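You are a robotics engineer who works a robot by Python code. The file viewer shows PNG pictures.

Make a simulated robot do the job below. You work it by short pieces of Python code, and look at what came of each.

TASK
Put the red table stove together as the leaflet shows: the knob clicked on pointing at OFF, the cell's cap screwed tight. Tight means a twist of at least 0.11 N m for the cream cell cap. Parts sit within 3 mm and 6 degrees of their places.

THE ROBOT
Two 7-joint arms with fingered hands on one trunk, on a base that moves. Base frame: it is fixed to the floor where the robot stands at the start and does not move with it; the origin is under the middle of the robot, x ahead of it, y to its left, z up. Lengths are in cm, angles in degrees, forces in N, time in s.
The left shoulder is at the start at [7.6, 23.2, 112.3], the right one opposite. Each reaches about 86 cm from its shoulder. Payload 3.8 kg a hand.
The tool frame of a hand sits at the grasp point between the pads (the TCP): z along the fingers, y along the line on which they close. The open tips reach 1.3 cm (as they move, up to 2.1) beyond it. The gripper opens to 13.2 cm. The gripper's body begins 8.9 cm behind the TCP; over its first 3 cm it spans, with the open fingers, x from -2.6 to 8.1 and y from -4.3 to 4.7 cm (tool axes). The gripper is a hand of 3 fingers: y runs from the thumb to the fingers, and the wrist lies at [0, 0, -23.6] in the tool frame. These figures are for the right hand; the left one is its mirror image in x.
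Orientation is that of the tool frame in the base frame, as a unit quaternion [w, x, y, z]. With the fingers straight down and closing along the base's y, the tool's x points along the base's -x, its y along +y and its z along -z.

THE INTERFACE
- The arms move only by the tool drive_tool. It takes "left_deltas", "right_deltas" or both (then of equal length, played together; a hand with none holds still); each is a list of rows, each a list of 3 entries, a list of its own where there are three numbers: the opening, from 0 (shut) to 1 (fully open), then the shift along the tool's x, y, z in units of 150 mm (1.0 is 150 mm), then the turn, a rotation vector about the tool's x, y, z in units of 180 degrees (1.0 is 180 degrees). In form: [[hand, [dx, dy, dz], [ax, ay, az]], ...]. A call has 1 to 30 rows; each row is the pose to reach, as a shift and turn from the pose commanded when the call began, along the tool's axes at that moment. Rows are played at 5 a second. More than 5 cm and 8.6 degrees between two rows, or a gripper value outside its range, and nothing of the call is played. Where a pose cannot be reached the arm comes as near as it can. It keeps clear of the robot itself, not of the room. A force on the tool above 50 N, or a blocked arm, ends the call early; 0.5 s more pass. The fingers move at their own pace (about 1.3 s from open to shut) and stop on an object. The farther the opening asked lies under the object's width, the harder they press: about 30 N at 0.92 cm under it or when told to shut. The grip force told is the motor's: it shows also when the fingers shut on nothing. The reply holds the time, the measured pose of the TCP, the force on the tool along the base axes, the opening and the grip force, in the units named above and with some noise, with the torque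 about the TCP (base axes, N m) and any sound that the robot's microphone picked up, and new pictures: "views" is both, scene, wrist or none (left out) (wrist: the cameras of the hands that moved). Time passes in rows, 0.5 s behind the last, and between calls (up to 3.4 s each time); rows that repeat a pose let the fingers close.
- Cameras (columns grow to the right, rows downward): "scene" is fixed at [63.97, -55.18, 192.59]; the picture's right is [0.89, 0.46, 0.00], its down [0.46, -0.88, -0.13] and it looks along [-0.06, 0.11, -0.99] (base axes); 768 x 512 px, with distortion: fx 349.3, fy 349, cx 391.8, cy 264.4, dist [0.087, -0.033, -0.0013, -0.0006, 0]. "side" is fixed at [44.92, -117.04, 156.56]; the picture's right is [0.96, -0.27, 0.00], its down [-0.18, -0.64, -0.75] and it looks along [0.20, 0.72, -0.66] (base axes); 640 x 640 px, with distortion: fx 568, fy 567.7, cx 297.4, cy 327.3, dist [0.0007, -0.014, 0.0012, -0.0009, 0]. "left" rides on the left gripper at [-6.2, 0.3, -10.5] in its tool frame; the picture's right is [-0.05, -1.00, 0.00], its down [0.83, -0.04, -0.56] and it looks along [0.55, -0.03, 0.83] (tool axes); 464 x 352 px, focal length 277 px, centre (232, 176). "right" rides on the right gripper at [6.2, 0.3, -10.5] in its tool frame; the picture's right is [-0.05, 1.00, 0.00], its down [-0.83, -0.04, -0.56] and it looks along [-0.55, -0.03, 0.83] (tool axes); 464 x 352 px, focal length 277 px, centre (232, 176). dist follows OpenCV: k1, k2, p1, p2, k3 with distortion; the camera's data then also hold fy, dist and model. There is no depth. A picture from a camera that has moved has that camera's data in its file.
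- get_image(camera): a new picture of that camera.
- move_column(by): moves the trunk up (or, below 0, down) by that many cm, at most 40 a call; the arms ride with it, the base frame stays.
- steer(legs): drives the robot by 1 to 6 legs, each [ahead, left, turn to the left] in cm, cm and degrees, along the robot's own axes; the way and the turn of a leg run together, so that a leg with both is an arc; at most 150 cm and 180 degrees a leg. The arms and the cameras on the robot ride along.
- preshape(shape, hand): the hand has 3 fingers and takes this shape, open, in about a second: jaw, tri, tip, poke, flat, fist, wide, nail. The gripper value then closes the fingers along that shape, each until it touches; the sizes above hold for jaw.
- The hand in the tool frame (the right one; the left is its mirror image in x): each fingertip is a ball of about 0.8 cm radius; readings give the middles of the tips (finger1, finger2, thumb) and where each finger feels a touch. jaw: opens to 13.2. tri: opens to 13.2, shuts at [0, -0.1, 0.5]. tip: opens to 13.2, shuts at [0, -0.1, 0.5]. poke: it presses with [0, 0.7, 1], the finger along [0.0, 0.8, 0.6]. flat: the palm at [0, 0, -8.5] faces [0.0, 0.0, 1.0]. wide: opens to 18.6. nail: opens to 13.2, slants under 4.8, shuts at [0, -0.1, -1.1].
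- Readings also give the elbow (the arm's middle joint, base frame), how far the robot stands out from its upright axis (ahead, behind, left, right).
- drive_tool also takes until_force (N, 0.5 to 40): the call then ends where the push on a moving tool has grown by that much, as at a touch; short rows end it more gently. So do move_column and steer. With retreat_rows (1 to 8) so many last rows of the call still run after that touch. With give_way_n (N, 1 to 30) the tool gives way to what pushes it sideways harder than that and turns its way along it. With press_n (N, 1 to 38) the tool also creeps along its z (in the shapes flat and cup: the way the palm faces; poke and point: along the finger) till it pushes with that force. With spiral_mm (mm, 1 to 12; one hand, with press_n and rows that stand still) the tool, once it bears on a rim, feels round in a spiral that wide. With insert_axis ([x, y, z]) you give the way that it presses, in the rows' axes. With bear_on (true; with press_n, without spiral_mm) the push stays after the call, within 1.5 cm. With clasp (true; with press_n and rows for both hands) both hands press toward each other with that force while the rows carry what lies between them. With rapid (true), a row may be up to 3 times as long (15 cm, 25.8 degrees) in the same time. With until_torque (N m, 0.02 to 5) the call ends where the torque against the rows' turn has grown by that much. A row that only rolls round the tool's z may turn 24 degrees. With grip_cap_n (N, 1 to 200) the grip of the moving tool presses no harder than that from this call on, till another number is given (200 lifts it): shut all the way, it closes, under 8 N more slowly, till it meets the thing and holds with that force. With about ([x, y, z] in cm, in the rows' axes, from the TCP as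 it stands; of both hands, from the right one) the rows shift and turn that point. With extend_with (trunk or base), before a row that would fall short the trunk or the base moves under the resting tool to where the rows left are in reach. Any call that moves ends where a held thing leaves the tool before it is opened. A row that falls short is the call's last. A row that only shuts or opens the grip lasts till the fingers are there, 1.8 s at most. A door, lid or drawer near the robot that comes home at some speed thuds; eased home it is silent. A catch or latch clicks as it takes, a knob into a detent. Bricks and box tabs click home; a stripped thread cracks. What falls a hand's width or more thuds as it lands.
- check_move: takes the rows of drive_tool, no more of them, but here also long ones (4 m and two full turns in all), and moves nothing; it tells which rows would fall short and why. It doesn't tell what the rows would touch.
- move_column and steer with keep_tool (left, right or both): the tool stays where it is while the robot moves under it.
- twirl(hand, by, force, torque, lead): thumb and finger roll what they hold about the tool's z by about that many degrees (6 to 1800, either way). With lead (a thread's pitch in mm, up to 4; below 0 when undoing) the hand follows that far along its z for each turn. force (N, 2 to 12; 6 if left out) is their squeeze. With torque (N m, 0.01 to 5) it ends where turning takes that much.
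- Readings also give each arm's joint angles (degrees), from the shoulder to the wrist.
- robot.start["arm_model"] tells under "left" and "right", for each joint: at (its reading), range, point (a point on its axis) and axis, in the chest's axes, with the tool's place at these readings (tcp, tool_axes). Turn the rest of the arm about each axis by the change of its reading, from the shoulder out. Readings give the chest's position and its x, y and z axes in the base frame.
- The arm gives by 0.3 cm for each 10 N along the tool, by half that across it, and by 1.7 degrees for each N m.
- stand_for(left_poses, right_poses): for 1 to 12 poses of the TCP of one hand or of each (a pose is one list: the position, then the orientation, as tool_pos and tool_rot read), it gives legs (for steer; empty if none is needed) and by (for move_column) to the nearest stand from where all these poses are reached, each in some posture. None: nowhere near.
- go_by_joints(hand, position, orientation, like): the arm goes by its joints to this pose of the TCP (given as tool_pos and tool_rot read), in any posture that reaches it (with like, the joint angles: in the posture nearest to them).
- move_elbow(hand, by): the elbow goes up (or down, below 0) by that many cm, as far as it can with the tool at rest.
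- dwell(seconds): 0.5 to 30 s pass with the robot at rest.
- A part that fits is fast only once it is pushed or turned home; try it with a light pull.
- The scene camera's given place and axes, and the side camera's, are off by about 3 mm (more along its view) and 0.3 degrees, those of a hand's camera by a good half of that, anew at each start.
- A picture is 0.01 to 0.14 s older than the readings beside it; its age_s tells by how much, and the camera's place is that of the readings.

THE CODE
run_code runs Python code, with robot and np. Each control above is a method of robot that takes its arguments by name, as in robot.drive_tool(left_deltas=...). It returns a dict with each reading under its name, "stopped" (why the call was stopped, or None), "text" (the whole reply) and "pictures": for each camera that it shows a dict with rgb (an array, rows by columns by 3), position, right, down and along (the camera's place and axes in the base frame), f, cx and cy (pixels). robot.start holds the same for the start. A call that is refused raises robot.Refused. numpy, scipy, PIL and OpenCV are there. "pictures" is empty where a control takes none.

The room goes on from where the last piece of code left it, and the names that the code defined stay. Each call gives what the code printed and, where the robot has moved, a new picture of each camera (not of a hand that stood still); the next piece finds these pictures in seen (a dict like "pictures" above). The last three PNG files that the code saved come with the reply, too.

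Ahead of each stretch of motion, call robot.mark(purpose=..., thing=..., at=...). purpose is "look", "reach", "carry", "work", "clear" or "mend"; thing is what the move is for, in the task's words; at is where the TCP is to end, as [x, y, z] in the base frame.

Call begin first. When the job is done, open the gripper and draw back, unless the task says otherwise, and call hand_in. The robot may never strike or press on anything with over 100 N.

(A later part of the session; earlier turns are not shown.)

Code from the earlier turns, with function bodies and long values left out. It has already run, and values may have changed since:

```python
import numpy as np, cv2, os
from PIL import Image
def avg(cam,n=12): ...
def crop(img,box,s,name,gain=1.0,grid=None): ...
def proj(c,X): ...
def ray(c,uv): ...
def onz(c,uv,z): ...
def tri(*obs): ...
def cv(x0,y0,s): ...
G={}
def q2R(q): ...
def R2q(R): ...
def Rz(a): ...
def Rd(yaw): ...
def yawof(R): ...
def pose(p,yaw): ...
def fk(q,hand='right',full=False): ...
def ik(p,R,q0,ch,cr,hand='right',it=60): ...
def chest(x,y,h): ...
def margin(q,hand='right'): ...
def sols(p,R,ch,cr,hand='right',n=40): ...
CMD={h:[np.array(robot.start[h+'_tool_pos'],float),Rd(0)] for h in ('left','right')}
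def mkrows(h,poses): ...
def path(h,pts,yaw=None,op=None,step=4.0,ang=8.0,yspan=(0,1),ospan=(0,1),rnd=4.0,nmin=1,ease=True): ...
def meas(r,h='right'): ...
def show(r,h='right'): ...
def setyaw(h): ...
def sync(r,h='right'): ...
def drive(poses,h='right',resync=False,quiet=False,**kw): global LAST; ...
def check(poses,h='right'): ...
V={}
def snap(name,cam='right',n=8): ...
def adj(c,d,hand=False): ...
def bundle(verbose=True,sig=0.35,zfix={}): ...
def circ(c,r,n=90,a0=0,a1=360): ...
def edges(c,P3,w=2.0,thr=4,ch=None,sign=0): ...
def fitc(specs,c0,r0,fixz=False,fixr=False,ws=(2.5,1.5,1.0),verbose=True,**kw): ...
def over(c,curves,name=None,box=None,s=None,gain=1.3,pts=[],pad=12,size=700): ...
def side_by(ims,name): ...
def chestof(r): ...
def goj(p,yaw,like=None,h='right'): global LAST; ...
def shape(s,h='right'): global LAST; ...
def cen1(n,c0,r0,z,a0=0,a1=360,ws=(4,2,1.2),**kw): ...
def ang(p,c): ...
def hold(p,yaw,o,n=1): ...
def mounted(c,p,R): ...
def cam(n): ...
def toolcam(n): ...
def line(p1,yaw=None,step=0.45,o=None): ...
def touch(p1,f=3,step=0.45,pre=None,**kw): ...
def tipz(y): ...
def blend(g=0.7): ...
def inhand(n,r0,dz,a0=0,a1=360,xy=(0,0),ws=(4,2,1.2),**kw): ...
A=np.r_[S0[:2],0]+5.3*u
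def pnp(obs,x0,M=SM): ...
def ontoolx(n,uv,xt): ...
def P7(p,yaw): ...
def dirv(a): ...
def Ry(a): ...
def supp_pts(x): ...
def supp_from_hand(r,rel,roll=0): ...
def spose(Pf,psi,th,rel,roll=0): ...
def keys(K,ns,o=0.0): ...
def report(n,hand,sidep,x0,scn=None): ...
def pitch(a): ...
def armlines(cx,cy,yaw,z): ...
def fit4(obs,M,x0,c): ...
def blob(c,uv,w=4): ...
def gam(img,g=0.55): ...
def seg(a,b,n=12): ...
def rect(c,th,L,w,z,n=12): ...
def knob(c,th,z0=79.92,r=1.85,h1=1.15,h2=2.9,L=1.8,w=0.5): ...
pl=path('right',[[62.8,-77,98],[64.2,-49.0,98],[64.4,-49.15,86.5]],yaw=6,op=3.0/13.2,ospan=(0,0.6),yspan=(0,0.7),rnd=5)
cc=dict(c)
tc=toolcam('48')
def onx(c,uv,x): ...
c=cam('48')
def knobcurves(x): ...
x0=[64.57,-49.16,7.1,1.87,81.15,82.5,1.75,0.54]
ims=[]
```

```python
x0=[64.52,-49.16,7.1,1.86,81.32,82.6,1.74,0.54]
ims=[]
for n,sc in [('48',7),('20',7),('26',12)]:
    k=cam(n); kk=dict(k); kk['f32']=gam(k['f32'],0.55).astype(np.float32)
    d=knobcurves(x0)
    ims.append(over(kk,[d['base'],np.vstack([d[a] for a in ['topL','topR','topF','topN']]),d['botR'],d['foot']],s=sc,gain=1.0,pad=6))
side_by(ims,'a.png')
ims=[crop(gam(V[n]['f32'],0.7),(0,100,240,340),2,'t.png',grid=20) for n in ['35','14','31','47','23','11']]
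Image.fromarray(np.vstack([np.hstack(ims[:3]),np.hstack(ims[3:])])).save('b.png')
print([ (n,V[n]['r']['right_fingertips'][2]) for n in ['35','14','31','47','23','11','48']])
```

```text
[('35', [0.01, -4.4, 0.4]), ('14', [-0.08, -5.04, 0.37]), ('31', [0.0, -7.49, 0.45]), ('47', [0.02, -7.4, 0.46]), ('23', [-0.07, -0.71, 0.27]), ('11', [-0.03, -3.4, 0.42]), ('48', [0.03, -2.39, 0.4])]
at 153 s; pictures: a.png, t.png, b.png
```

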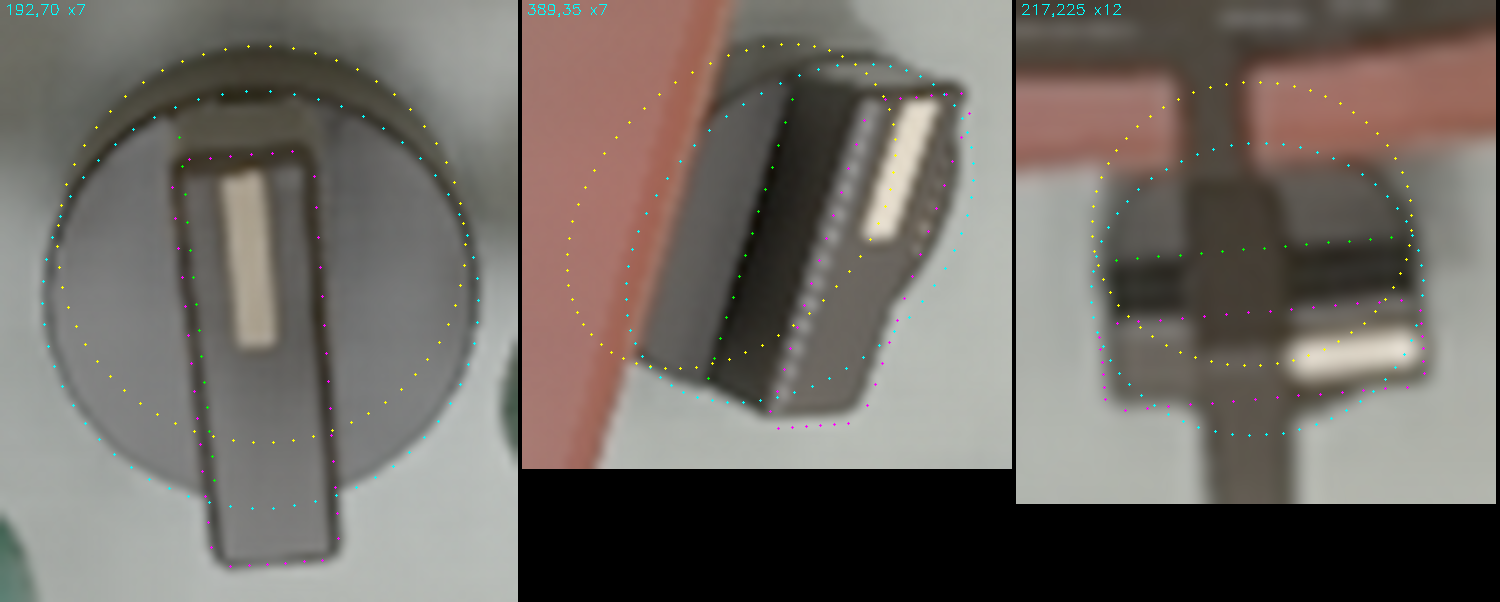

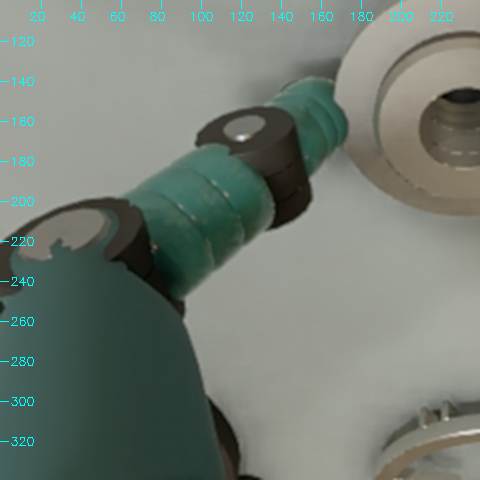

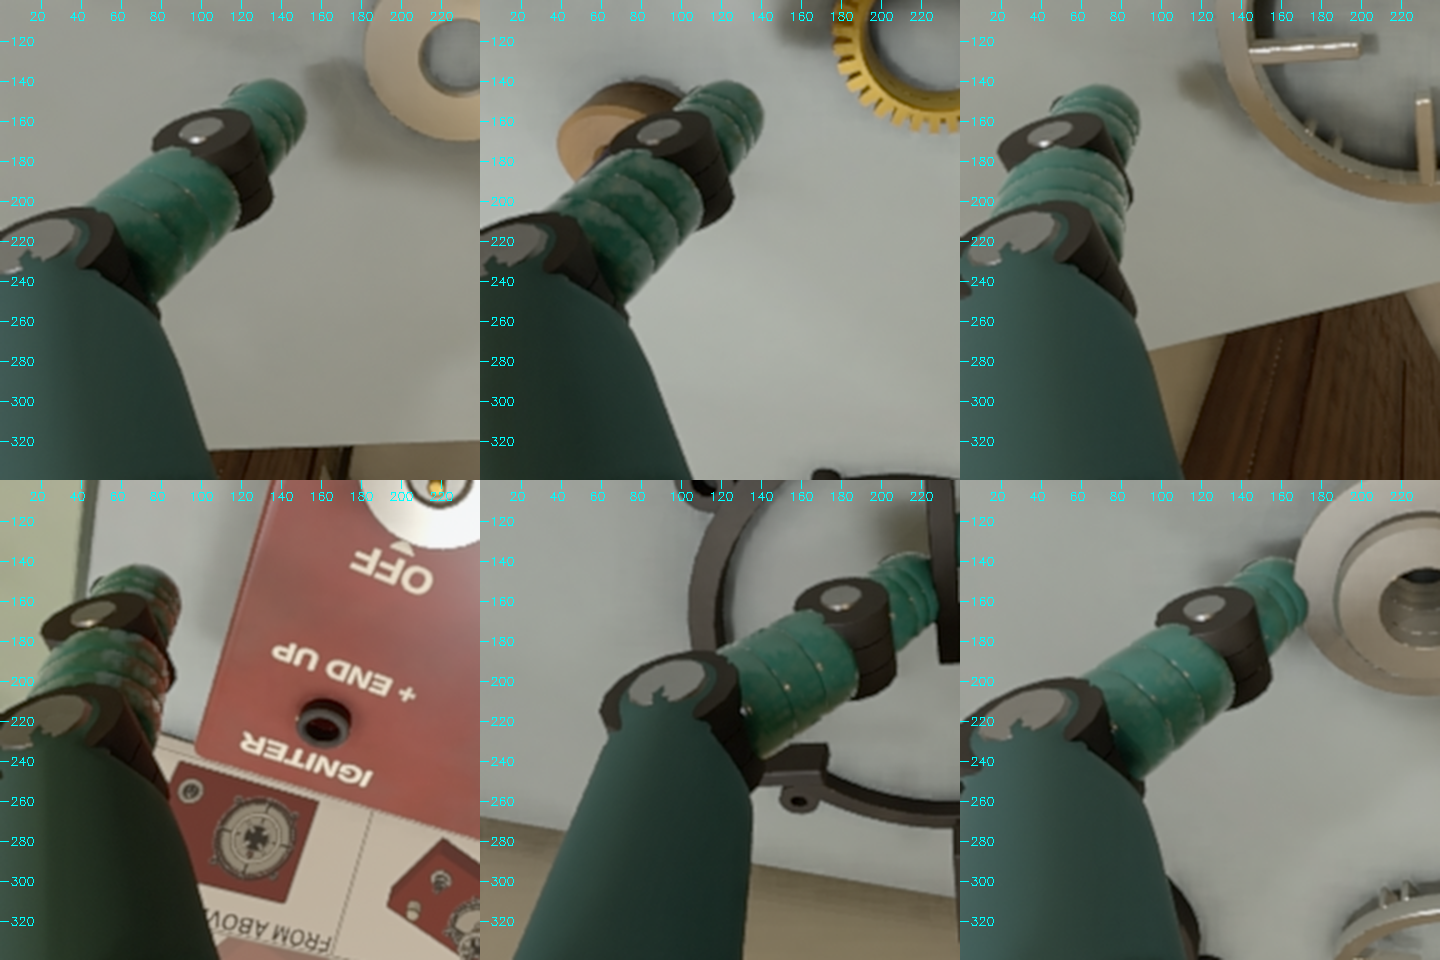

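```python
T={'23':(0.26,(92,202),(180,158)),'48':(3.1,(54,210),(143,161)),'11':(4.94,(32,216),(122,163)),'35':(7.02,(17,220),(100,164)),'14':(8.02,(12,221),(90,165)),'47':(13.07,(22,220),(48,166))}
for n,(w,k1,k2) in T.items():
    print(w,V[n]['r']['right_fingertips'][2],onx(tc,k1,-1.1),onx(tc,k2,-0.95))
# stove side: foot and top
c=cam('48')
print('foot of side',[onz(c,uv,80.7).round(2) for uv in [(117,0),(150,135),(178,252)]])
print('chamfer low',[onz(c,uv,86.95).round(2) for uv in [(53,0),(111,165),(137,232),(166,310)]])
print('chamfer top',[onz(c,uv,87.27).round(2) for uv in [(43,0),(104,170),(129,234),(160,315)]])
```

```text
0.26 [-0.07, -0.71, 0.27] [-1.1  -4.12  3.93] [-0.95 -1.89  1.24]
3.1 [0.03, -2.39, 0.4] [-1.1  -5.13  4.23] [-0.95 -3.29  1.34]
4.94 [-0.03, -3.4, 0.42] [-1.1  -5.65  4.46] [-0.95 -4.08  1.42]
7.02 [0.01, -4.4, 0.4] [-1.1  -6.    4.61] [-0.95 -4.93  1.42]
8.02 [-0.08, -5.04, 0.37] [-1.1  -6.12  4.64] [-0.95 -5.3   1.46]
13.07 [0.02, -7.4, 0.46] [-1.1  -5.84  4.62] [-0.95 -6.96  1.39]
foot of side [array([ 59.01, -55.02,  80.7 ]), array([ 66.38, -54.23,  80.7 ]), array([ 77.51, -53.09,  80.7 ])]
chamfer low [array([ 58.86, -54.84,  86.95]), array([ 64.83, -54.21,  86.95]), array([ 68.82, -53.66,  86.95]), array([ 75.86, -52.78,  86.95])]
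chamfer top [array([ 58.86, -54.97,  87.27]), array([ 64.89, -54.4 ,  87.27]), array([ 68.65, -53.95,  87.27]), array([ 75.9 , -53.11,  87.27])]
at 153 s; pictures: none, as the robot has not moved
```

```python
KC=np.array([64.53,-49.16,0]); ky=7.0; vy=np.r_[dirv(ky+90)[:2],0]
def kp(off,z,o): return (KC+vy*off+[0,0,z],Rd(ky),o/13.2)
robot.mark(purpose='reach',thing='knob',at=list(kp(2.75,83.0,7)[0]))
pl=[kp(1.2,86.2,3.6),kp(2.3,85.6,5.2),kp(2.75,84.8,6.6),kp(2.75,84.0,7),kp(2.75,83.4,7),kp(2.75,83.0,7)]
r=drive(pl,until_force=4)
snap('49'); V['SD49']=avg('side',8)
c=cam('49'); kk=dict(c); kk['f32']=gam(c['f32'],0.6).astype(np.float32); d=knobcurves(x0)
over(kk,[d['base'],np.vstack([d[a] for a in ['topL','topR','topF','topN']]),d['foot']],'a.png',box=(0,60,280,290),s=4,gain=1.0)
```

```text
t 155.1 stop None | pos [ 64.3  -46.33  83.07] yaw 6.5 zaxis [-0.34 -0.02] | dev [0.11 0.1  0.07] | F [-0.4, 0.9, -0.3] T [-0.02, 0.01, 0.02] | w 6.87 grip 0.1
   q [122.7, 94.1, -114.1, 127.6, -87.7, 64.0, 147.6] tips [[1.21, 4.28, 0.52], [-1.17, 4.29, 0.44], [-0.08, -4.19, 0.44]]
   > right joints allow a turn about the tool's z of: [20.0, -320.0]
   > stops so far: 1
at 155 s; pictures: scene, right, side, a.png
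```

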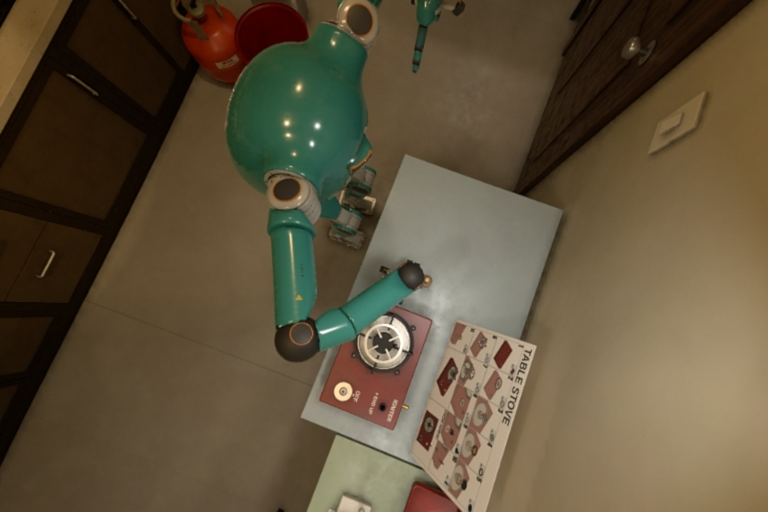

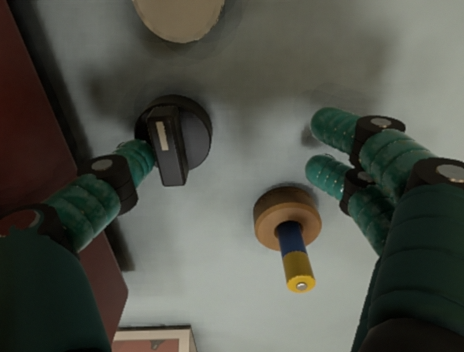

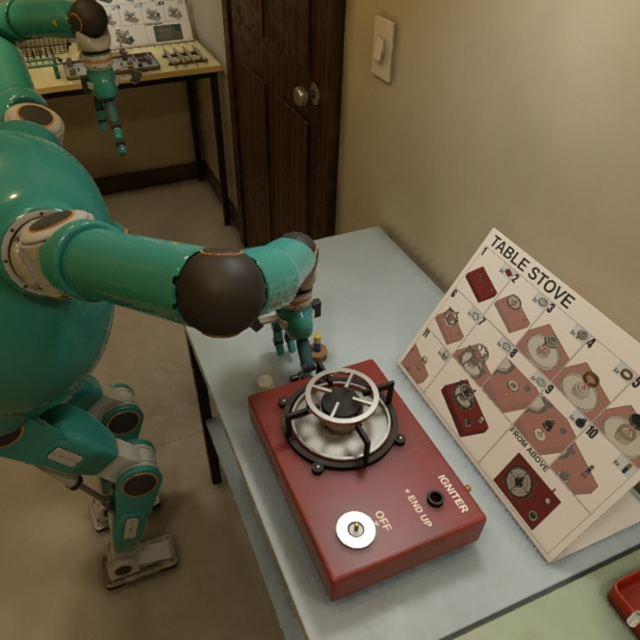

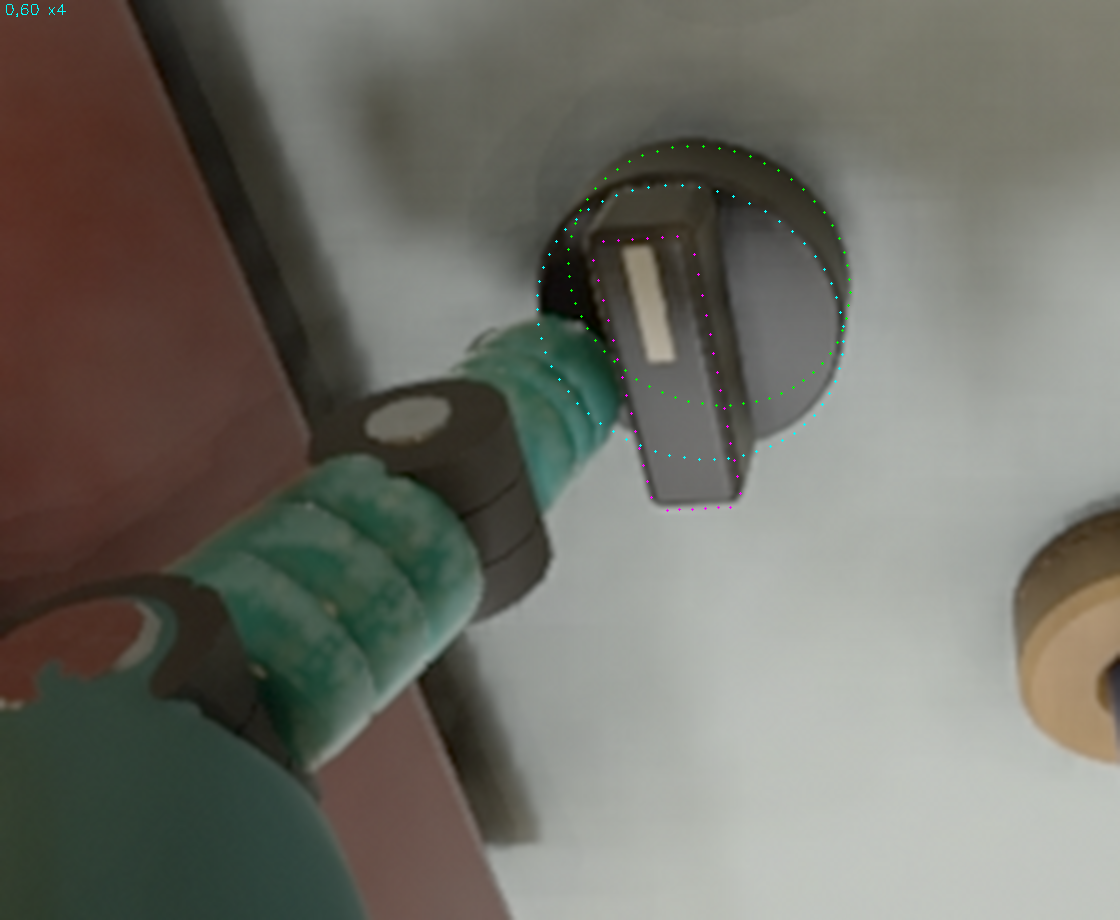

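```python
c8=cam('48'); c9=cam('49')
xa=fitc([(c9,-25+7,-25+7+0.1+0),(c9,40,165),(c9,205,250)],[64.45,-49.16,81.2],1.86,ws=(3,2,1.2),fixz=True) if False else fitc([(c9,35,165),(c9,210,245)],[64.42,-49.16,81.2],1.86,ws=(2,1.5,1.0),fixz=True)
xb=fitc([(c8,-70,-25),(c8,30,160),(c8,215,290)],[64.55,-49.15,81.2],1.86,ws=(2,1.5,1.0),fixz=True)
xc=fitc([(c9,35,165),(c9,210,245),(c8,-70,-25),(c8,30,160),(c8,215,290)],[64.5,-49.15,81.2],1.86,ws=(2,1.5,1.0))
f9=lambda u,v:(u/4-0.5,60+v/4-0.5)
f8=lambda u,v:(179+u/6-0.5,55+v/6-0.5)
for a,b in [((625,247),(268,240)),((650,246),(303,237)),((648,363),(281,390)),((676,361),(316,387))]:
    print(tri((c9,f9(*a)),(c8,f8(*b))))
for q in [(590,238),(692,229),(741,500),(655,504)]: print(onz(c9,f9(*q),82.55))
print('bar foot',[onz(c9,f9(*q),z).round(2) for z in (81.1,81.3) for q in [(719,200),(756,438)]])
print(meas(V['49']['r'])[0])
```

```text
circle [ 64.42 -49.17  81.2    1.88] n 29 med 0.05
circle [ 64.58 -49.16  81.2    1.85] n 57 med 0.23
circle [ 64.58 -49.18  81.16   1.85] n 81 med 0.27
(array([ 62.9 , -49.55,  82.59]), [0.03, 0.03])
(array([ 62.8 , -49.25,  82.76]), [0.03, 0.03])
(array([ 64.25, -49.4 ,  82.65]), [0.04, 0.04])
(array([ 64.2 , -49.08,  82.67]), [0.04, 0.04])
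[ 62.81 -49.93  82.55]
[ 62.65 -48.86  82.55]
[ 66.09 -48.46  82.55]
[ 66.22 -49.51  82.55]
bar foot [array([ 62.87, -48.82,  81.1 ]), array([ 66.12, -48.47,  81.1 ]), array([ 62.79, -48.78,  81.3 ]), array([ 65.99, -48.44,  81.3 ])]
[ 64.3  -46.33  83.07]
at 155 s; pictures: none, as the robot has not moved
```

```python
KC=np.array([64.53,-49.16,0])-0.2*np.r_[dirv(ky)[:2],0]
robot.mark(purpose='reach',thing='knob',at=list(kp(1.3,82.7,7)[0]))
pl=[kp(2.7,82.82,6.2),kp(2.45,82.8,5.0),kp(2.1,82.8,3.8),kp(1.75,82.8,2.7),kp(1.45,82.8,1.8),kp(1.3,82.8,1.4)]
r=drive(pl,grip_cap_n=8)
snap('50')
tc=toolcam('50'); kk=dict(tc); kk['f32']=gam(tc['f32'],0.6).astype(np.float32)
def kn_in(cx,cy,th,zb):
    return knob([cx,cy],th,z0=zb,r=1.86,h1=1.28,h2=2.65,L=1.73,w=0.54)
over(kk,kn_in(0,0,0,79.92-meas(r)[0][2]),'a.png',box=(150,80,320,230),s=6,gain=1.0)
```

```text
t 156.7 stop None | pos [ 64.27 -47.99  82.89] yaw 6.4 zaxis [-0.34 -0.02] | dev [ 0.1  -0.1   0.09] | F [0.5, 0.2, 0.0] T [-0.01, 0.02, 0.01] | w 2.08 grip 0.1
   q [121.9, 96.7, -114.2, 127.2, -87.9, 64.1, 144.6] tips [[1.24, 1.78, 0.55], [-1.19, 1.78, 0.44], [-0.04, -1.71, 0.4]]
   > right joints allow a turn about the tool's z of: [20.0, -310.0]
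   > stops so far: 1
at 157 s; pictures: scene, right, side, a.png
```

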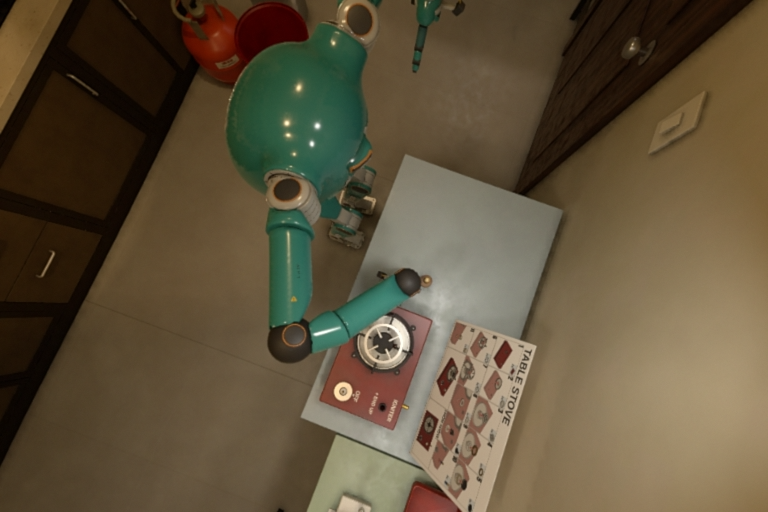

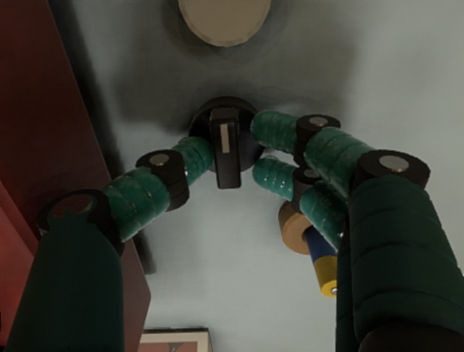

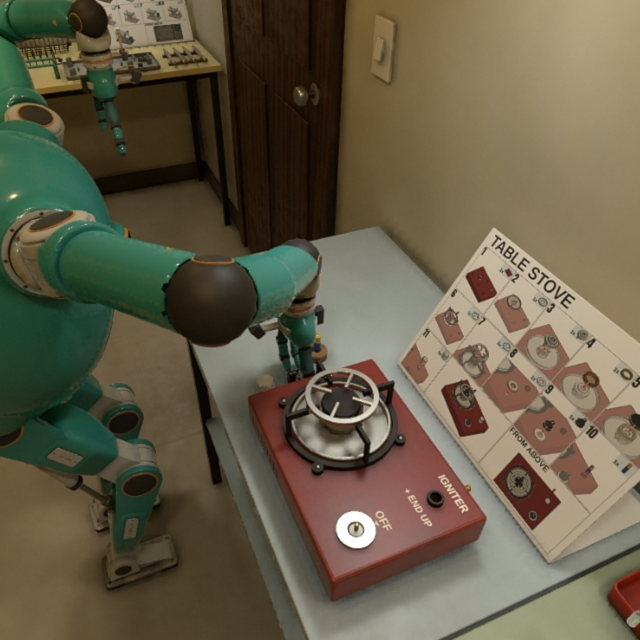

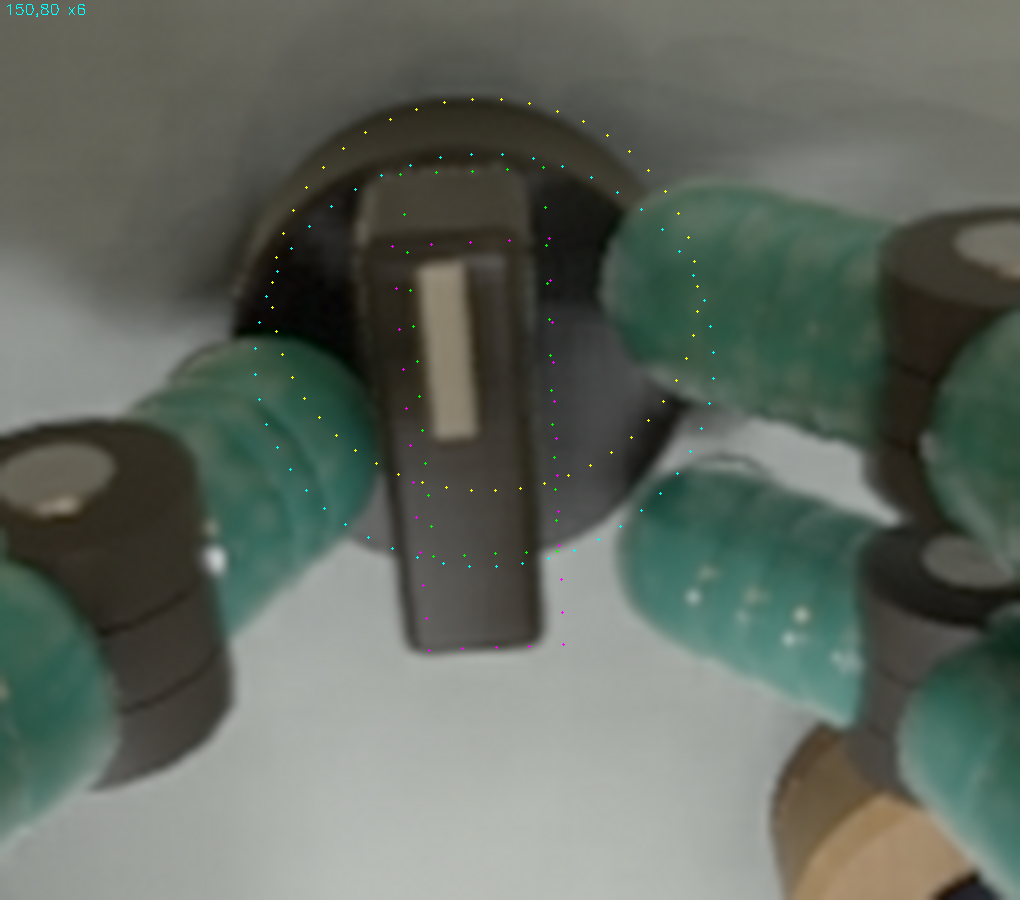

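```python
p0=CMD['right'][0].copy()
r=touch(p0+[0,0,-0.5],f=2.5,step=0.17)
p1=CMD['right'][0].copy(); print(p1)
r=drive(hold(p1+[0,0,0.02],ky,0,2),grip_cap_n=22)
snap('51')
tc=toolcam('51'); kk=dict(tc); kk['f32']=gam(tc['f32'],0.6).astype(np.float32)
over(kk,kn_in(0,0,0,79.92-meas(r)[0][2]),'a.png',box=(150,80,320,230),s=6,gain=1.0)
```

```text
t 157.8 stop stopped in row 2 (right hand): the force on the tool changed by as much as was asked; the commanded pose now lies on the row's line, as far along as the tool got | pos [ 64.26 -47.96  82.84] yaw 6.5 zaxis [-0.23 -0.01] | dev [ 0.09 -0.07  0.54] | F [-0.4, -0.6, -0.1] T [0.03, -0.01, 0.01] | w 1.41 grip 0.1
   q [121.8, 96.7, -114.1, 127.2, -88.0, 64.0, 144.7] tips [[1.24, 1.49, 0.4], [-1.28, 1.51, 0.5], [-0.04, -1.71, 0.4]]
   > right_touch: [-, [-1.05, 1.46, 1.41], -]
   > right joints allow a turn about the tool's z of: [20.0, -310.0]
   > stops so far: 1
   > stopped in row 2 (right hand): the force on the tool changed by as much as was asked; the commanded pose now lies on the row's line, as far along as the tool got
[ 64.17 -47.89  82.84]
t 158.8 stop None | pos [ 64.26 -47.97  82.85] yaw 6.5 zaxis [-0.23 -0.01] | dev [ 0.09 -0.08 -0.01] | F [-0.1, 0.0, 0.2] T [-0.01, 0.01, 0.02] | w 0.83 grip 9.4
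   q [121.8, 96.7, -114.1, 127.3, -88.0, 64.1, 144.7] tips [[1.13, 1.17, 0.44], [-1.09, 1.15, 0.52], [0.13, -1.33, 0.37]]
   > right_touch: [[1.14, 0.53, 0.54], [-1.12, 0.75, 0.64], [-0.06, -0.81, 0.52]]
   > right joints allow a turn about the tool's z of: [20.0, -310.0]
   > stops so far: 1
at 159 s; pictures: scene, right, side, a.png
```

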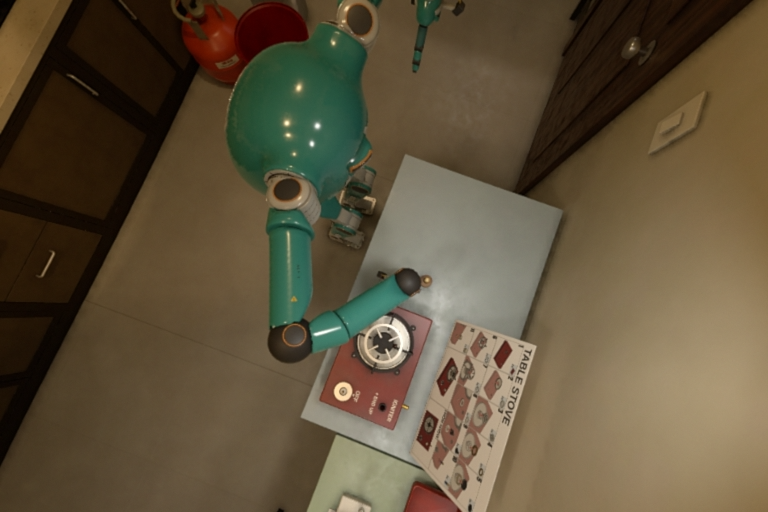

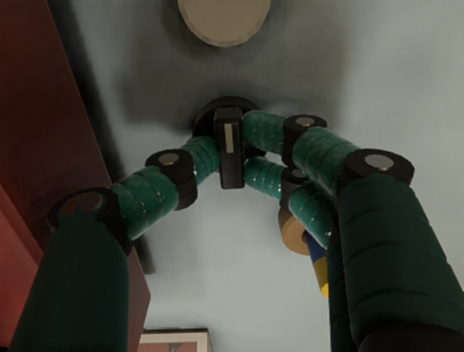

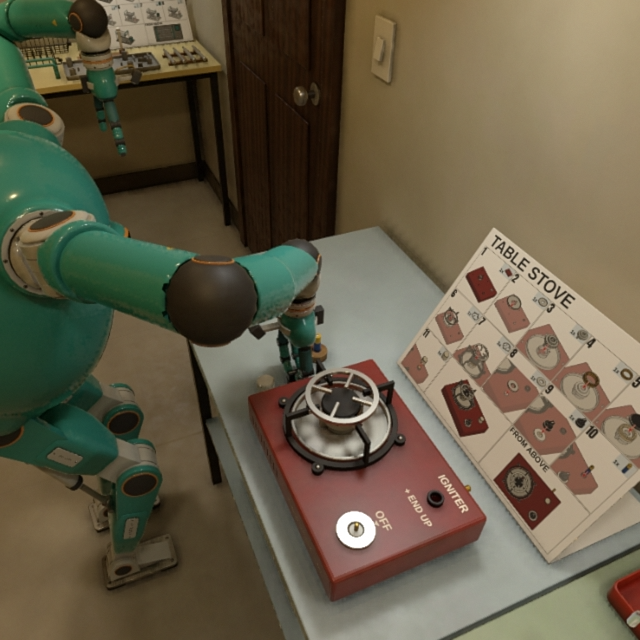

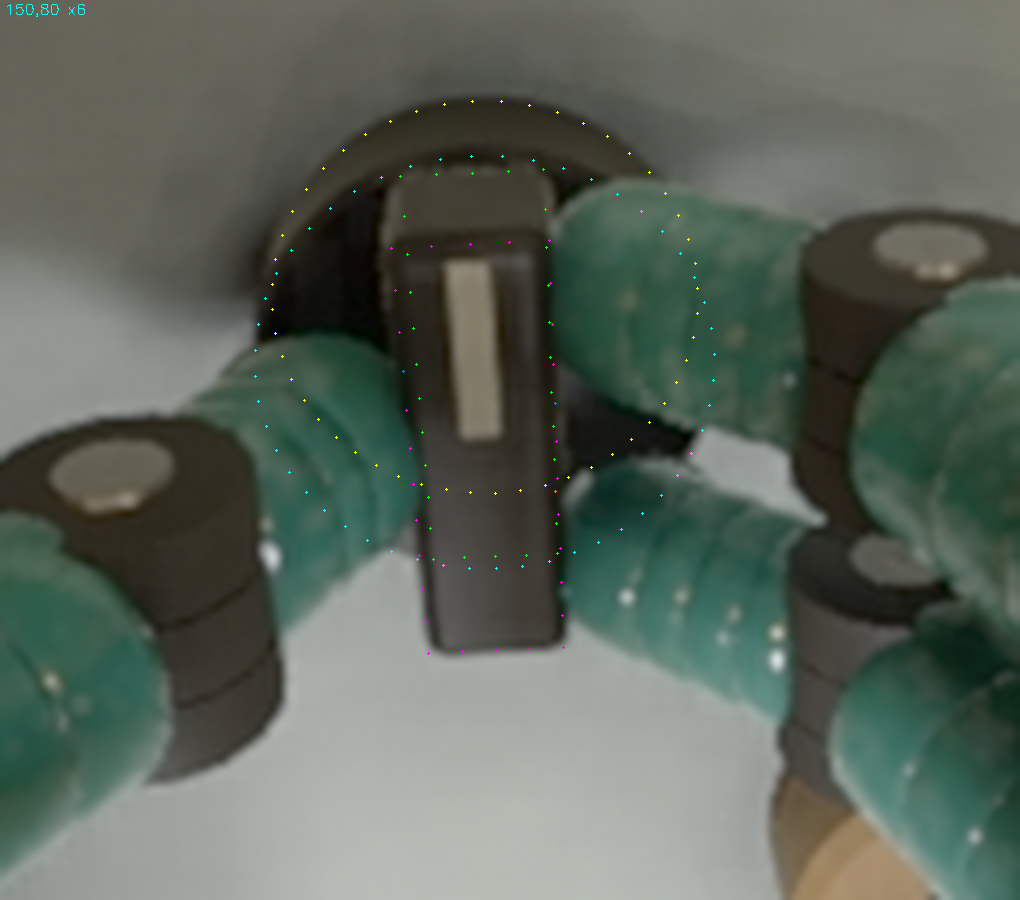

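```python
robot.mark(purpose='carry',thing='knob',at=[62.6,-82.44,90.8])
p1=CMD['right'][0].copy()
r=drive([(p1+[0,0.02,0.5],Rd(ky),0),(p1+[0,0.05,1.5],Rd(ky),0),(p1+[0,0.1,3.0],Rd(ky),0)])
snap('52'); V['SD52']=avg('side',8)
tc=toolcam('52'); kk=dict(tc); kk['f32']=gam(tc['f32'],0.6).astype(np.float32)
over(kk,kn_in(0,0,0,-2.9),'a.png',box=(150,80,320,230),s=6,gain=1.0)
crop(gam(V['SD52']['f32'],0.7),(270,320,340,390),10,'b.png')
```

```text
t 159.9 stop None | pos [ 64.18 -47.82  85.73] yaw 6.5 zaxis [-0.23 -0.01] | dev [ 0.01 -0.03 -0.13] | F [1.0, -0.2, 0.0] T [0.03, 0.01, 0.02] | w 0.74 grip 17.9
   q [124.6, 98.9, -111.3, 128.1, -84.5, 68.8, 143.5] tips [[1.13, 1.17, 0.44], [-1.09, 1.15, 0.52], [-0.06, -1.24, 0.44]]
   > right_touch: [[1.1, 0.6, 0.5], [-1.17, 0.58, 0.48], [0.04, -0.61, 0.38]]
   > right joints allow a turn about the tool's z of: [20.0, -310.0]
   > stops so far: 1
at 160 s; pictures: scene, right, side, a.png, b.png
```

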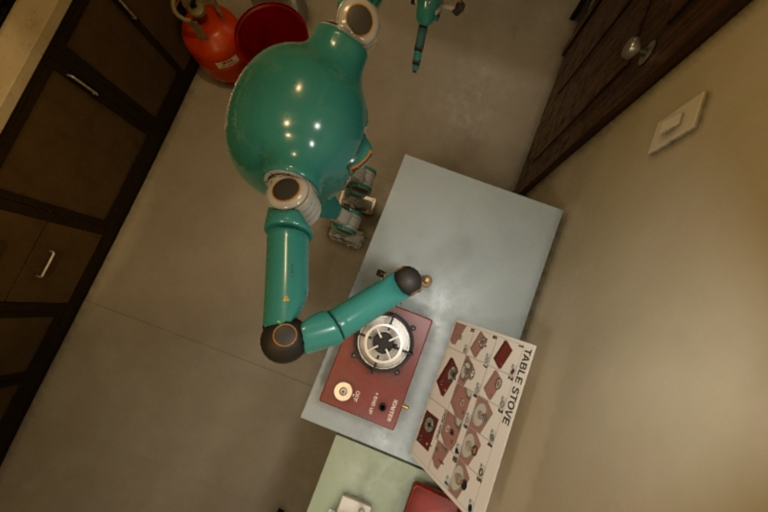

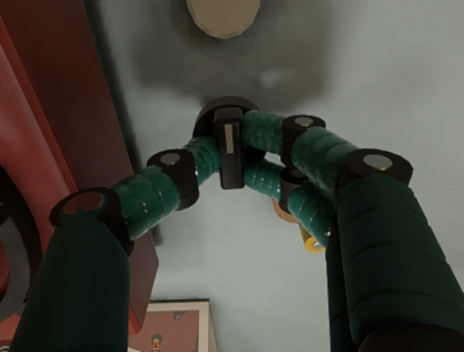

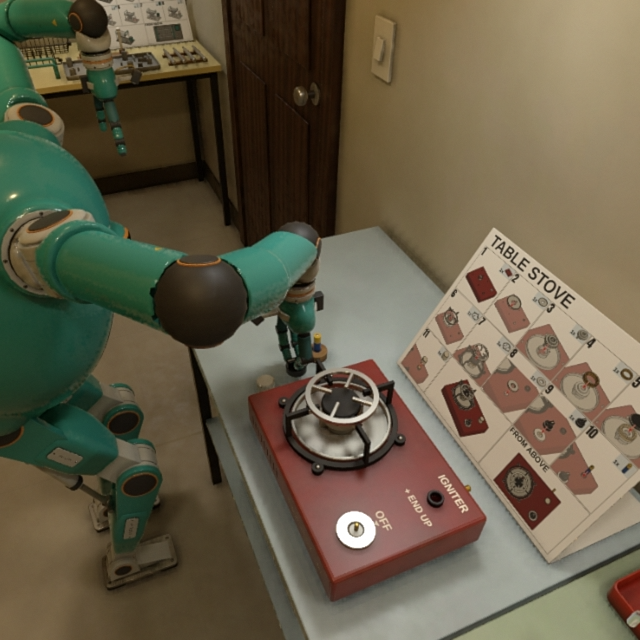

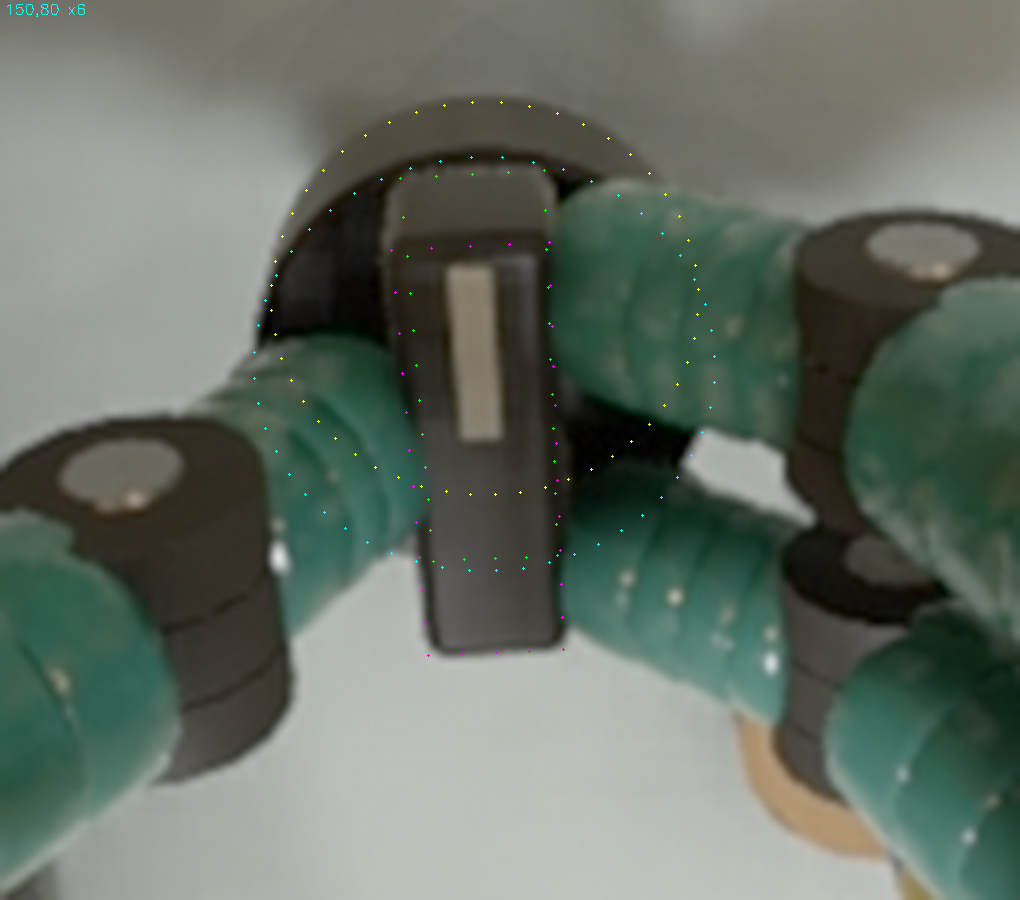

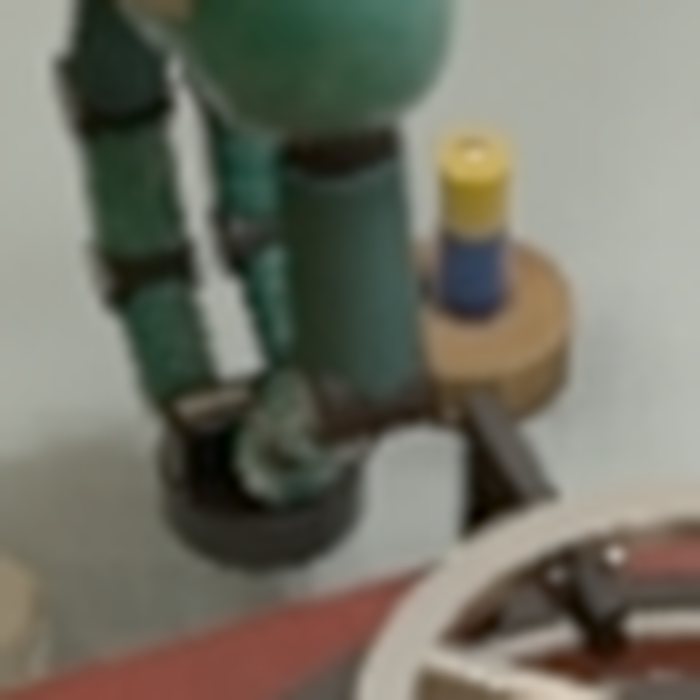

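```python
pl=path('right',[[64.2,-47.7,99.5],[62.7,-81.5,99.5],[62.6,-82.44,92.9]],yaw=186.3,yspan=(0.03,0.97),rnd=5,ang=8.3)
check(pl)
for p,R_,o in pl[::2]: print(p.round(1),round(yawof(R_)))
r=drive(pl)
snap('53'); V['SD53']=avg('side',8); V['SC53']=avg('scene',8)
c=cam('53'); s=cam('SD53'); p,Rm=meas(r)
kk=dict(c); kk['f32']=gam(c['f32'],0.7).astype(np.float32); ss=dict(s); ss['f32']=gam(s['f32'],0.7).astype(np.float32)
cur=[circ([62.62,-82.37,87.85],2.57),circ(p+[0,0,-2.9],1.86)]
im1=over(kk,cur,box=(160,50,300,200),s=5,gain=1.0); im2=over(ss,cur,box=(326,490,386,555),s=11,gain=1.0,pts=[G['stem']])
side_by([im1,im2],'a.png')
```

```text
23 rows: every row is in reach
right fingertips at the last pose, as now bent (base frame): [[63.9, -83.5, 92.2], [61.5, -83.8, 92.2], [62.5, -81.3, 92.3]]
[ 64.2 -47.8  86.8] 10
[ 64.2 -47.8  91.1] 26
[ 64.2 -47.8  95.8] 43
[ 64.1 -50.7  99.2] 59
[ 63.9 -55.4  99.5] 76
[ 63.7 -60.1  99.5] 93
[ 63.4 -64.8  99.5] 109
[ 63.2 -69.5  99.5] 126
[ 63.  -74.3  99.5] 142
[ 62.8 -79.   99.1] 159
[ 62.6 -82.   95.7] 175
[ 62.6 -82.4  92.9] -174
t 165.0 stop None | pos [ 62.56 -82.37  92.73] yaw -173.9 zaxis [-0.11 -0.12] | dev [-0.04  0.07 -0.17] | F [0.0, 0.1, -0.5] T [0.01, -0.05, 0.02] | w 0.76 grip 21.6
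   q [135.7, 127.6, -115.3, 85.3, -82.5, 90.2, -103.5] tips [[1.21, 1.12, 0.43], [-1.21, 1.1, 0.45], [-0.06, -1.24, 0.44]]
   > right_touch: [[1.15, 0.61, 0.38], [-1.23, 0.68, 0.56], [0.03, -0.63, 0.45]]
   > right joints allow a turn about the tool's z of: [270.0, -60.0]
   > stops so far: 1
at 165 s; pictures: scene, right, side, a.png
```

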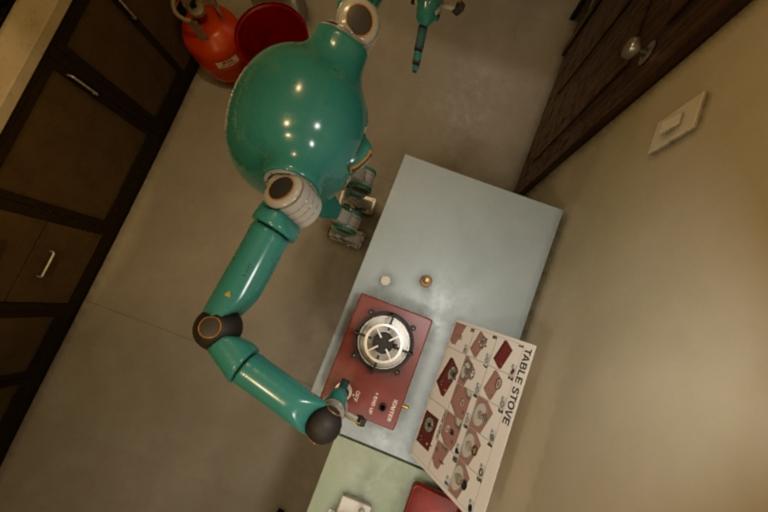

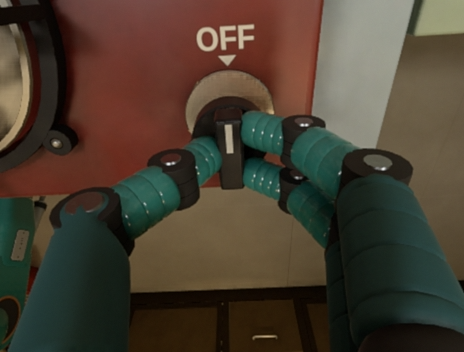

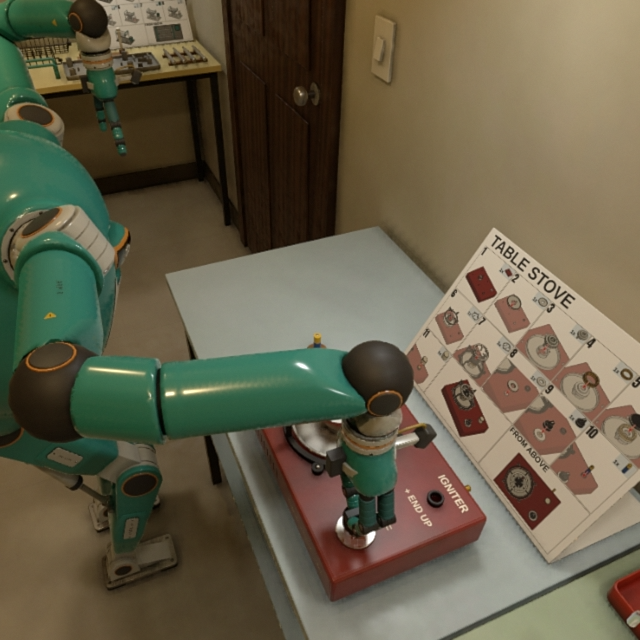

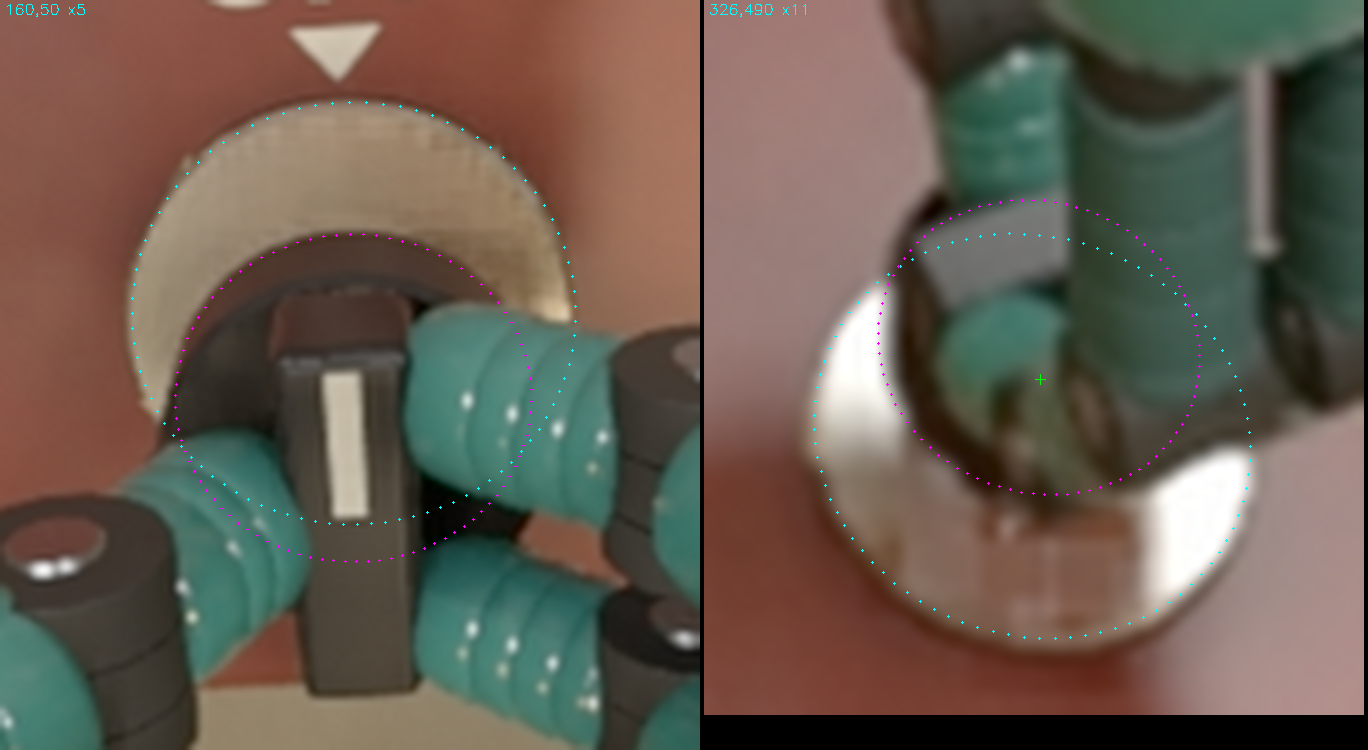

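```python
xb=fitc([(c,-70,110)],[62.62,-82.37,87.85],2.57,ws=(2,1.5,1.0),fixz=True)
xb2=fitc([(c,-70,110)],[62.62,-82.37,87.85],2.57,ws=(2,1.5,1.0),fixr=True)
for dz in (2.8,2.9,3.0):
    xk=fitc([(c,-35,70)],p+[0,0,-dz],1.86,ws=(2,1.5,1.0),fixz=True,fixr=True)
xk=fitc([(c,-35,70)],p+[0,0,-2.9],1.86,ws=(2,1.5,1.0),fixz=True)
xs=fitc([(s,150,205)],p+[0.15,0,-2.9],1.86,ws=(2,1.5,1.0),fixz=True,fixr=True)
xs2=fitc([(s,150,330)],[62.62,-82.37,87.85],2.57,ws=(1,1.0),fixz=True,fixr=True)
f=lambda u,v:(160+u/5-0.5,50+v/5-0.5)
zt=p[2]-0.25
P=[onz(c,f(*q),zt) for q in [(322,373),(359,371),(368,517),(332,518)]]
print(np.round(P,2), ang((P[0]+P[1])/2,(P[2]+P[3])/2))
P=[onz(c,f(*q),zt) for q in [(280,360),(406,354),(417,690),(308,696)]]
print(np.round(P,2), np.mean(P,0), ang((P[0]+P[1])/2,(P[2]+P[3])/2))
A=[onz(c,f(*q),87.35) for q in [(289,30),(383,25),(338,82)]]; print(np.round(A,2), ang((A[0]+A[1])/2,xb[:3]), ang(A[0],A[1])-90)
print(p)
```

```text
circle [ 62.63 -82.33  87.85   2.57] n 40 med 0.15
circle [ 62.64 -82.33  87.87   2.57] n 40 med 0.15
circle [ 62.64 -82.35  89.93   1.86] n 26 med 0.11
circle [ 62.61 -82.35  89.83   1.86] n 26 med 0.12
circle [ 62.58 -82.35  89.73   1.86] n 26 med 0.14
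circle [ 62.57 -82.36  89.83   1.9 ] n 26 med 0.01
circle [ 62.59 -82.48  89.83   1.86] n 13 med 0.01
circle [ 62.61 -82.45  87.85   2.57] n 45 med 0.26
[[ 64.14 -82.01  92.48]
 [ 64.17 -82.31  92.48]
 [ 62.8  -82.46  92.48]
 [ 62.78 -82.15  92.48]] (6.069309352190928, 1.3739336760773484)
[[ 64.23 -81.66  92.48]
 [ 64.34 -82.69  92.48]
 [ 60.94 -83.04  92.48]
 [ 60.81 -82.    92.48]] [ 62.58 -82.35  92.48] (5.756867530889447, 3.4297290465132853)
Traceback (most recent call last):
  File "code101", line 14, in <module>
    A=[onz(c,f(*q),87.35) for q in [(289,30),(383,25),(338,82)]]; print(np.round(A,2), ang((A[0]+A[1])/2,xb[:3]), ang(A[0],A[1])-90)
                                                                                                                  ~~~~~~~~~~~~~~^~~
TypeError: unsupported operand type(s) for -: 'tuple' and 'int'
at 165 s; pictures: none, as the robot has not moved
```

```python
robot.mark(purpose='carry',thing='knob',at=[62.62,-82.46,90.8])
p0=CMD['right'][0].copy()
r=touch([62.62,-82.46,90.5],f=4,step=0.35)
print([l for l in r['text'].split('\n') if 'sound' in l or 'click' in l])
snap('54'); V['SD54']=avg('side',8)
c=cam('54'); s=cam('SD54'); p,Rm=meas(r)
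kk=dict(c); kk['f32']=gam(c['f32'],0.7).astype(np.float32); ss=dict(s); ss['f32']=gam(s['f32'],0.7).astype(np.float32)
xb=fitc([(c,-70,110)],[62.62,-82.37,87.85],2.57,ws=(3,2,1.5,1.0),fixz=True)
xk=fitc([(c,-35,70)],p+[0,0,-2.9],1.9,ws=(2,1.5,1.0),fixz=True,fixr=True)
cur=[circ(xb[:3],2.57),circ(xk[:3],1.9)]
im1=over(kk,cur,box=(160,50,300,200),s=5,gain=1.0); im2=over(ss,cur,box=(326,490,386,555),s=11,gain=1.0,pts=[G['stem']])
side_by([im1,im2],'a.png')
```

```text
t 167.0 stop stopped in row 7 (right hand): the force on the tool changed by as much as was asked; the commanded pose now lies on the row's line, as far along as the tool got | pos [ 62.57 -82.55  90.98] yaw -173.9 zaxis [-0.11 -0.12] | dev [-0.05 -0.09  0.48] | F [0.2, -0.4, -2.0] T [-0.01, -0.03, 0.0] | w 0.74 grip 22.3
   q [134.1, 127.3, -117.6, 85.8, -81.6, 86.4, -103.4] tips [[1.21, 1.12, 0.43], [-1.21, 1.1, 0.45], [-0.06, -1.24, 0.44]]
   > right_touch: [[1.16, 0.61, 0.44], [-1.13, 0.64, 0.49], [-0.04, -0.57, 0.27]]
   > right joints allow a turn about the tool's z of: [270.0, -60.0]
   > heard: snap
   > stops so far: 1
   > stopped in row 7 (right hand): the force on the tool changed by as much as was asked; the commanded pose now lies on the row's line, as far along as the tool got
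[]
circle [ 62.58 -82.52  87.85   2.6 ] n 41 med 0.13
circle [ 62.58 -82.53  88.08   1.9 ] n 26 med 0.01
at 167 s; pictures: scene, right, side, a.png
```

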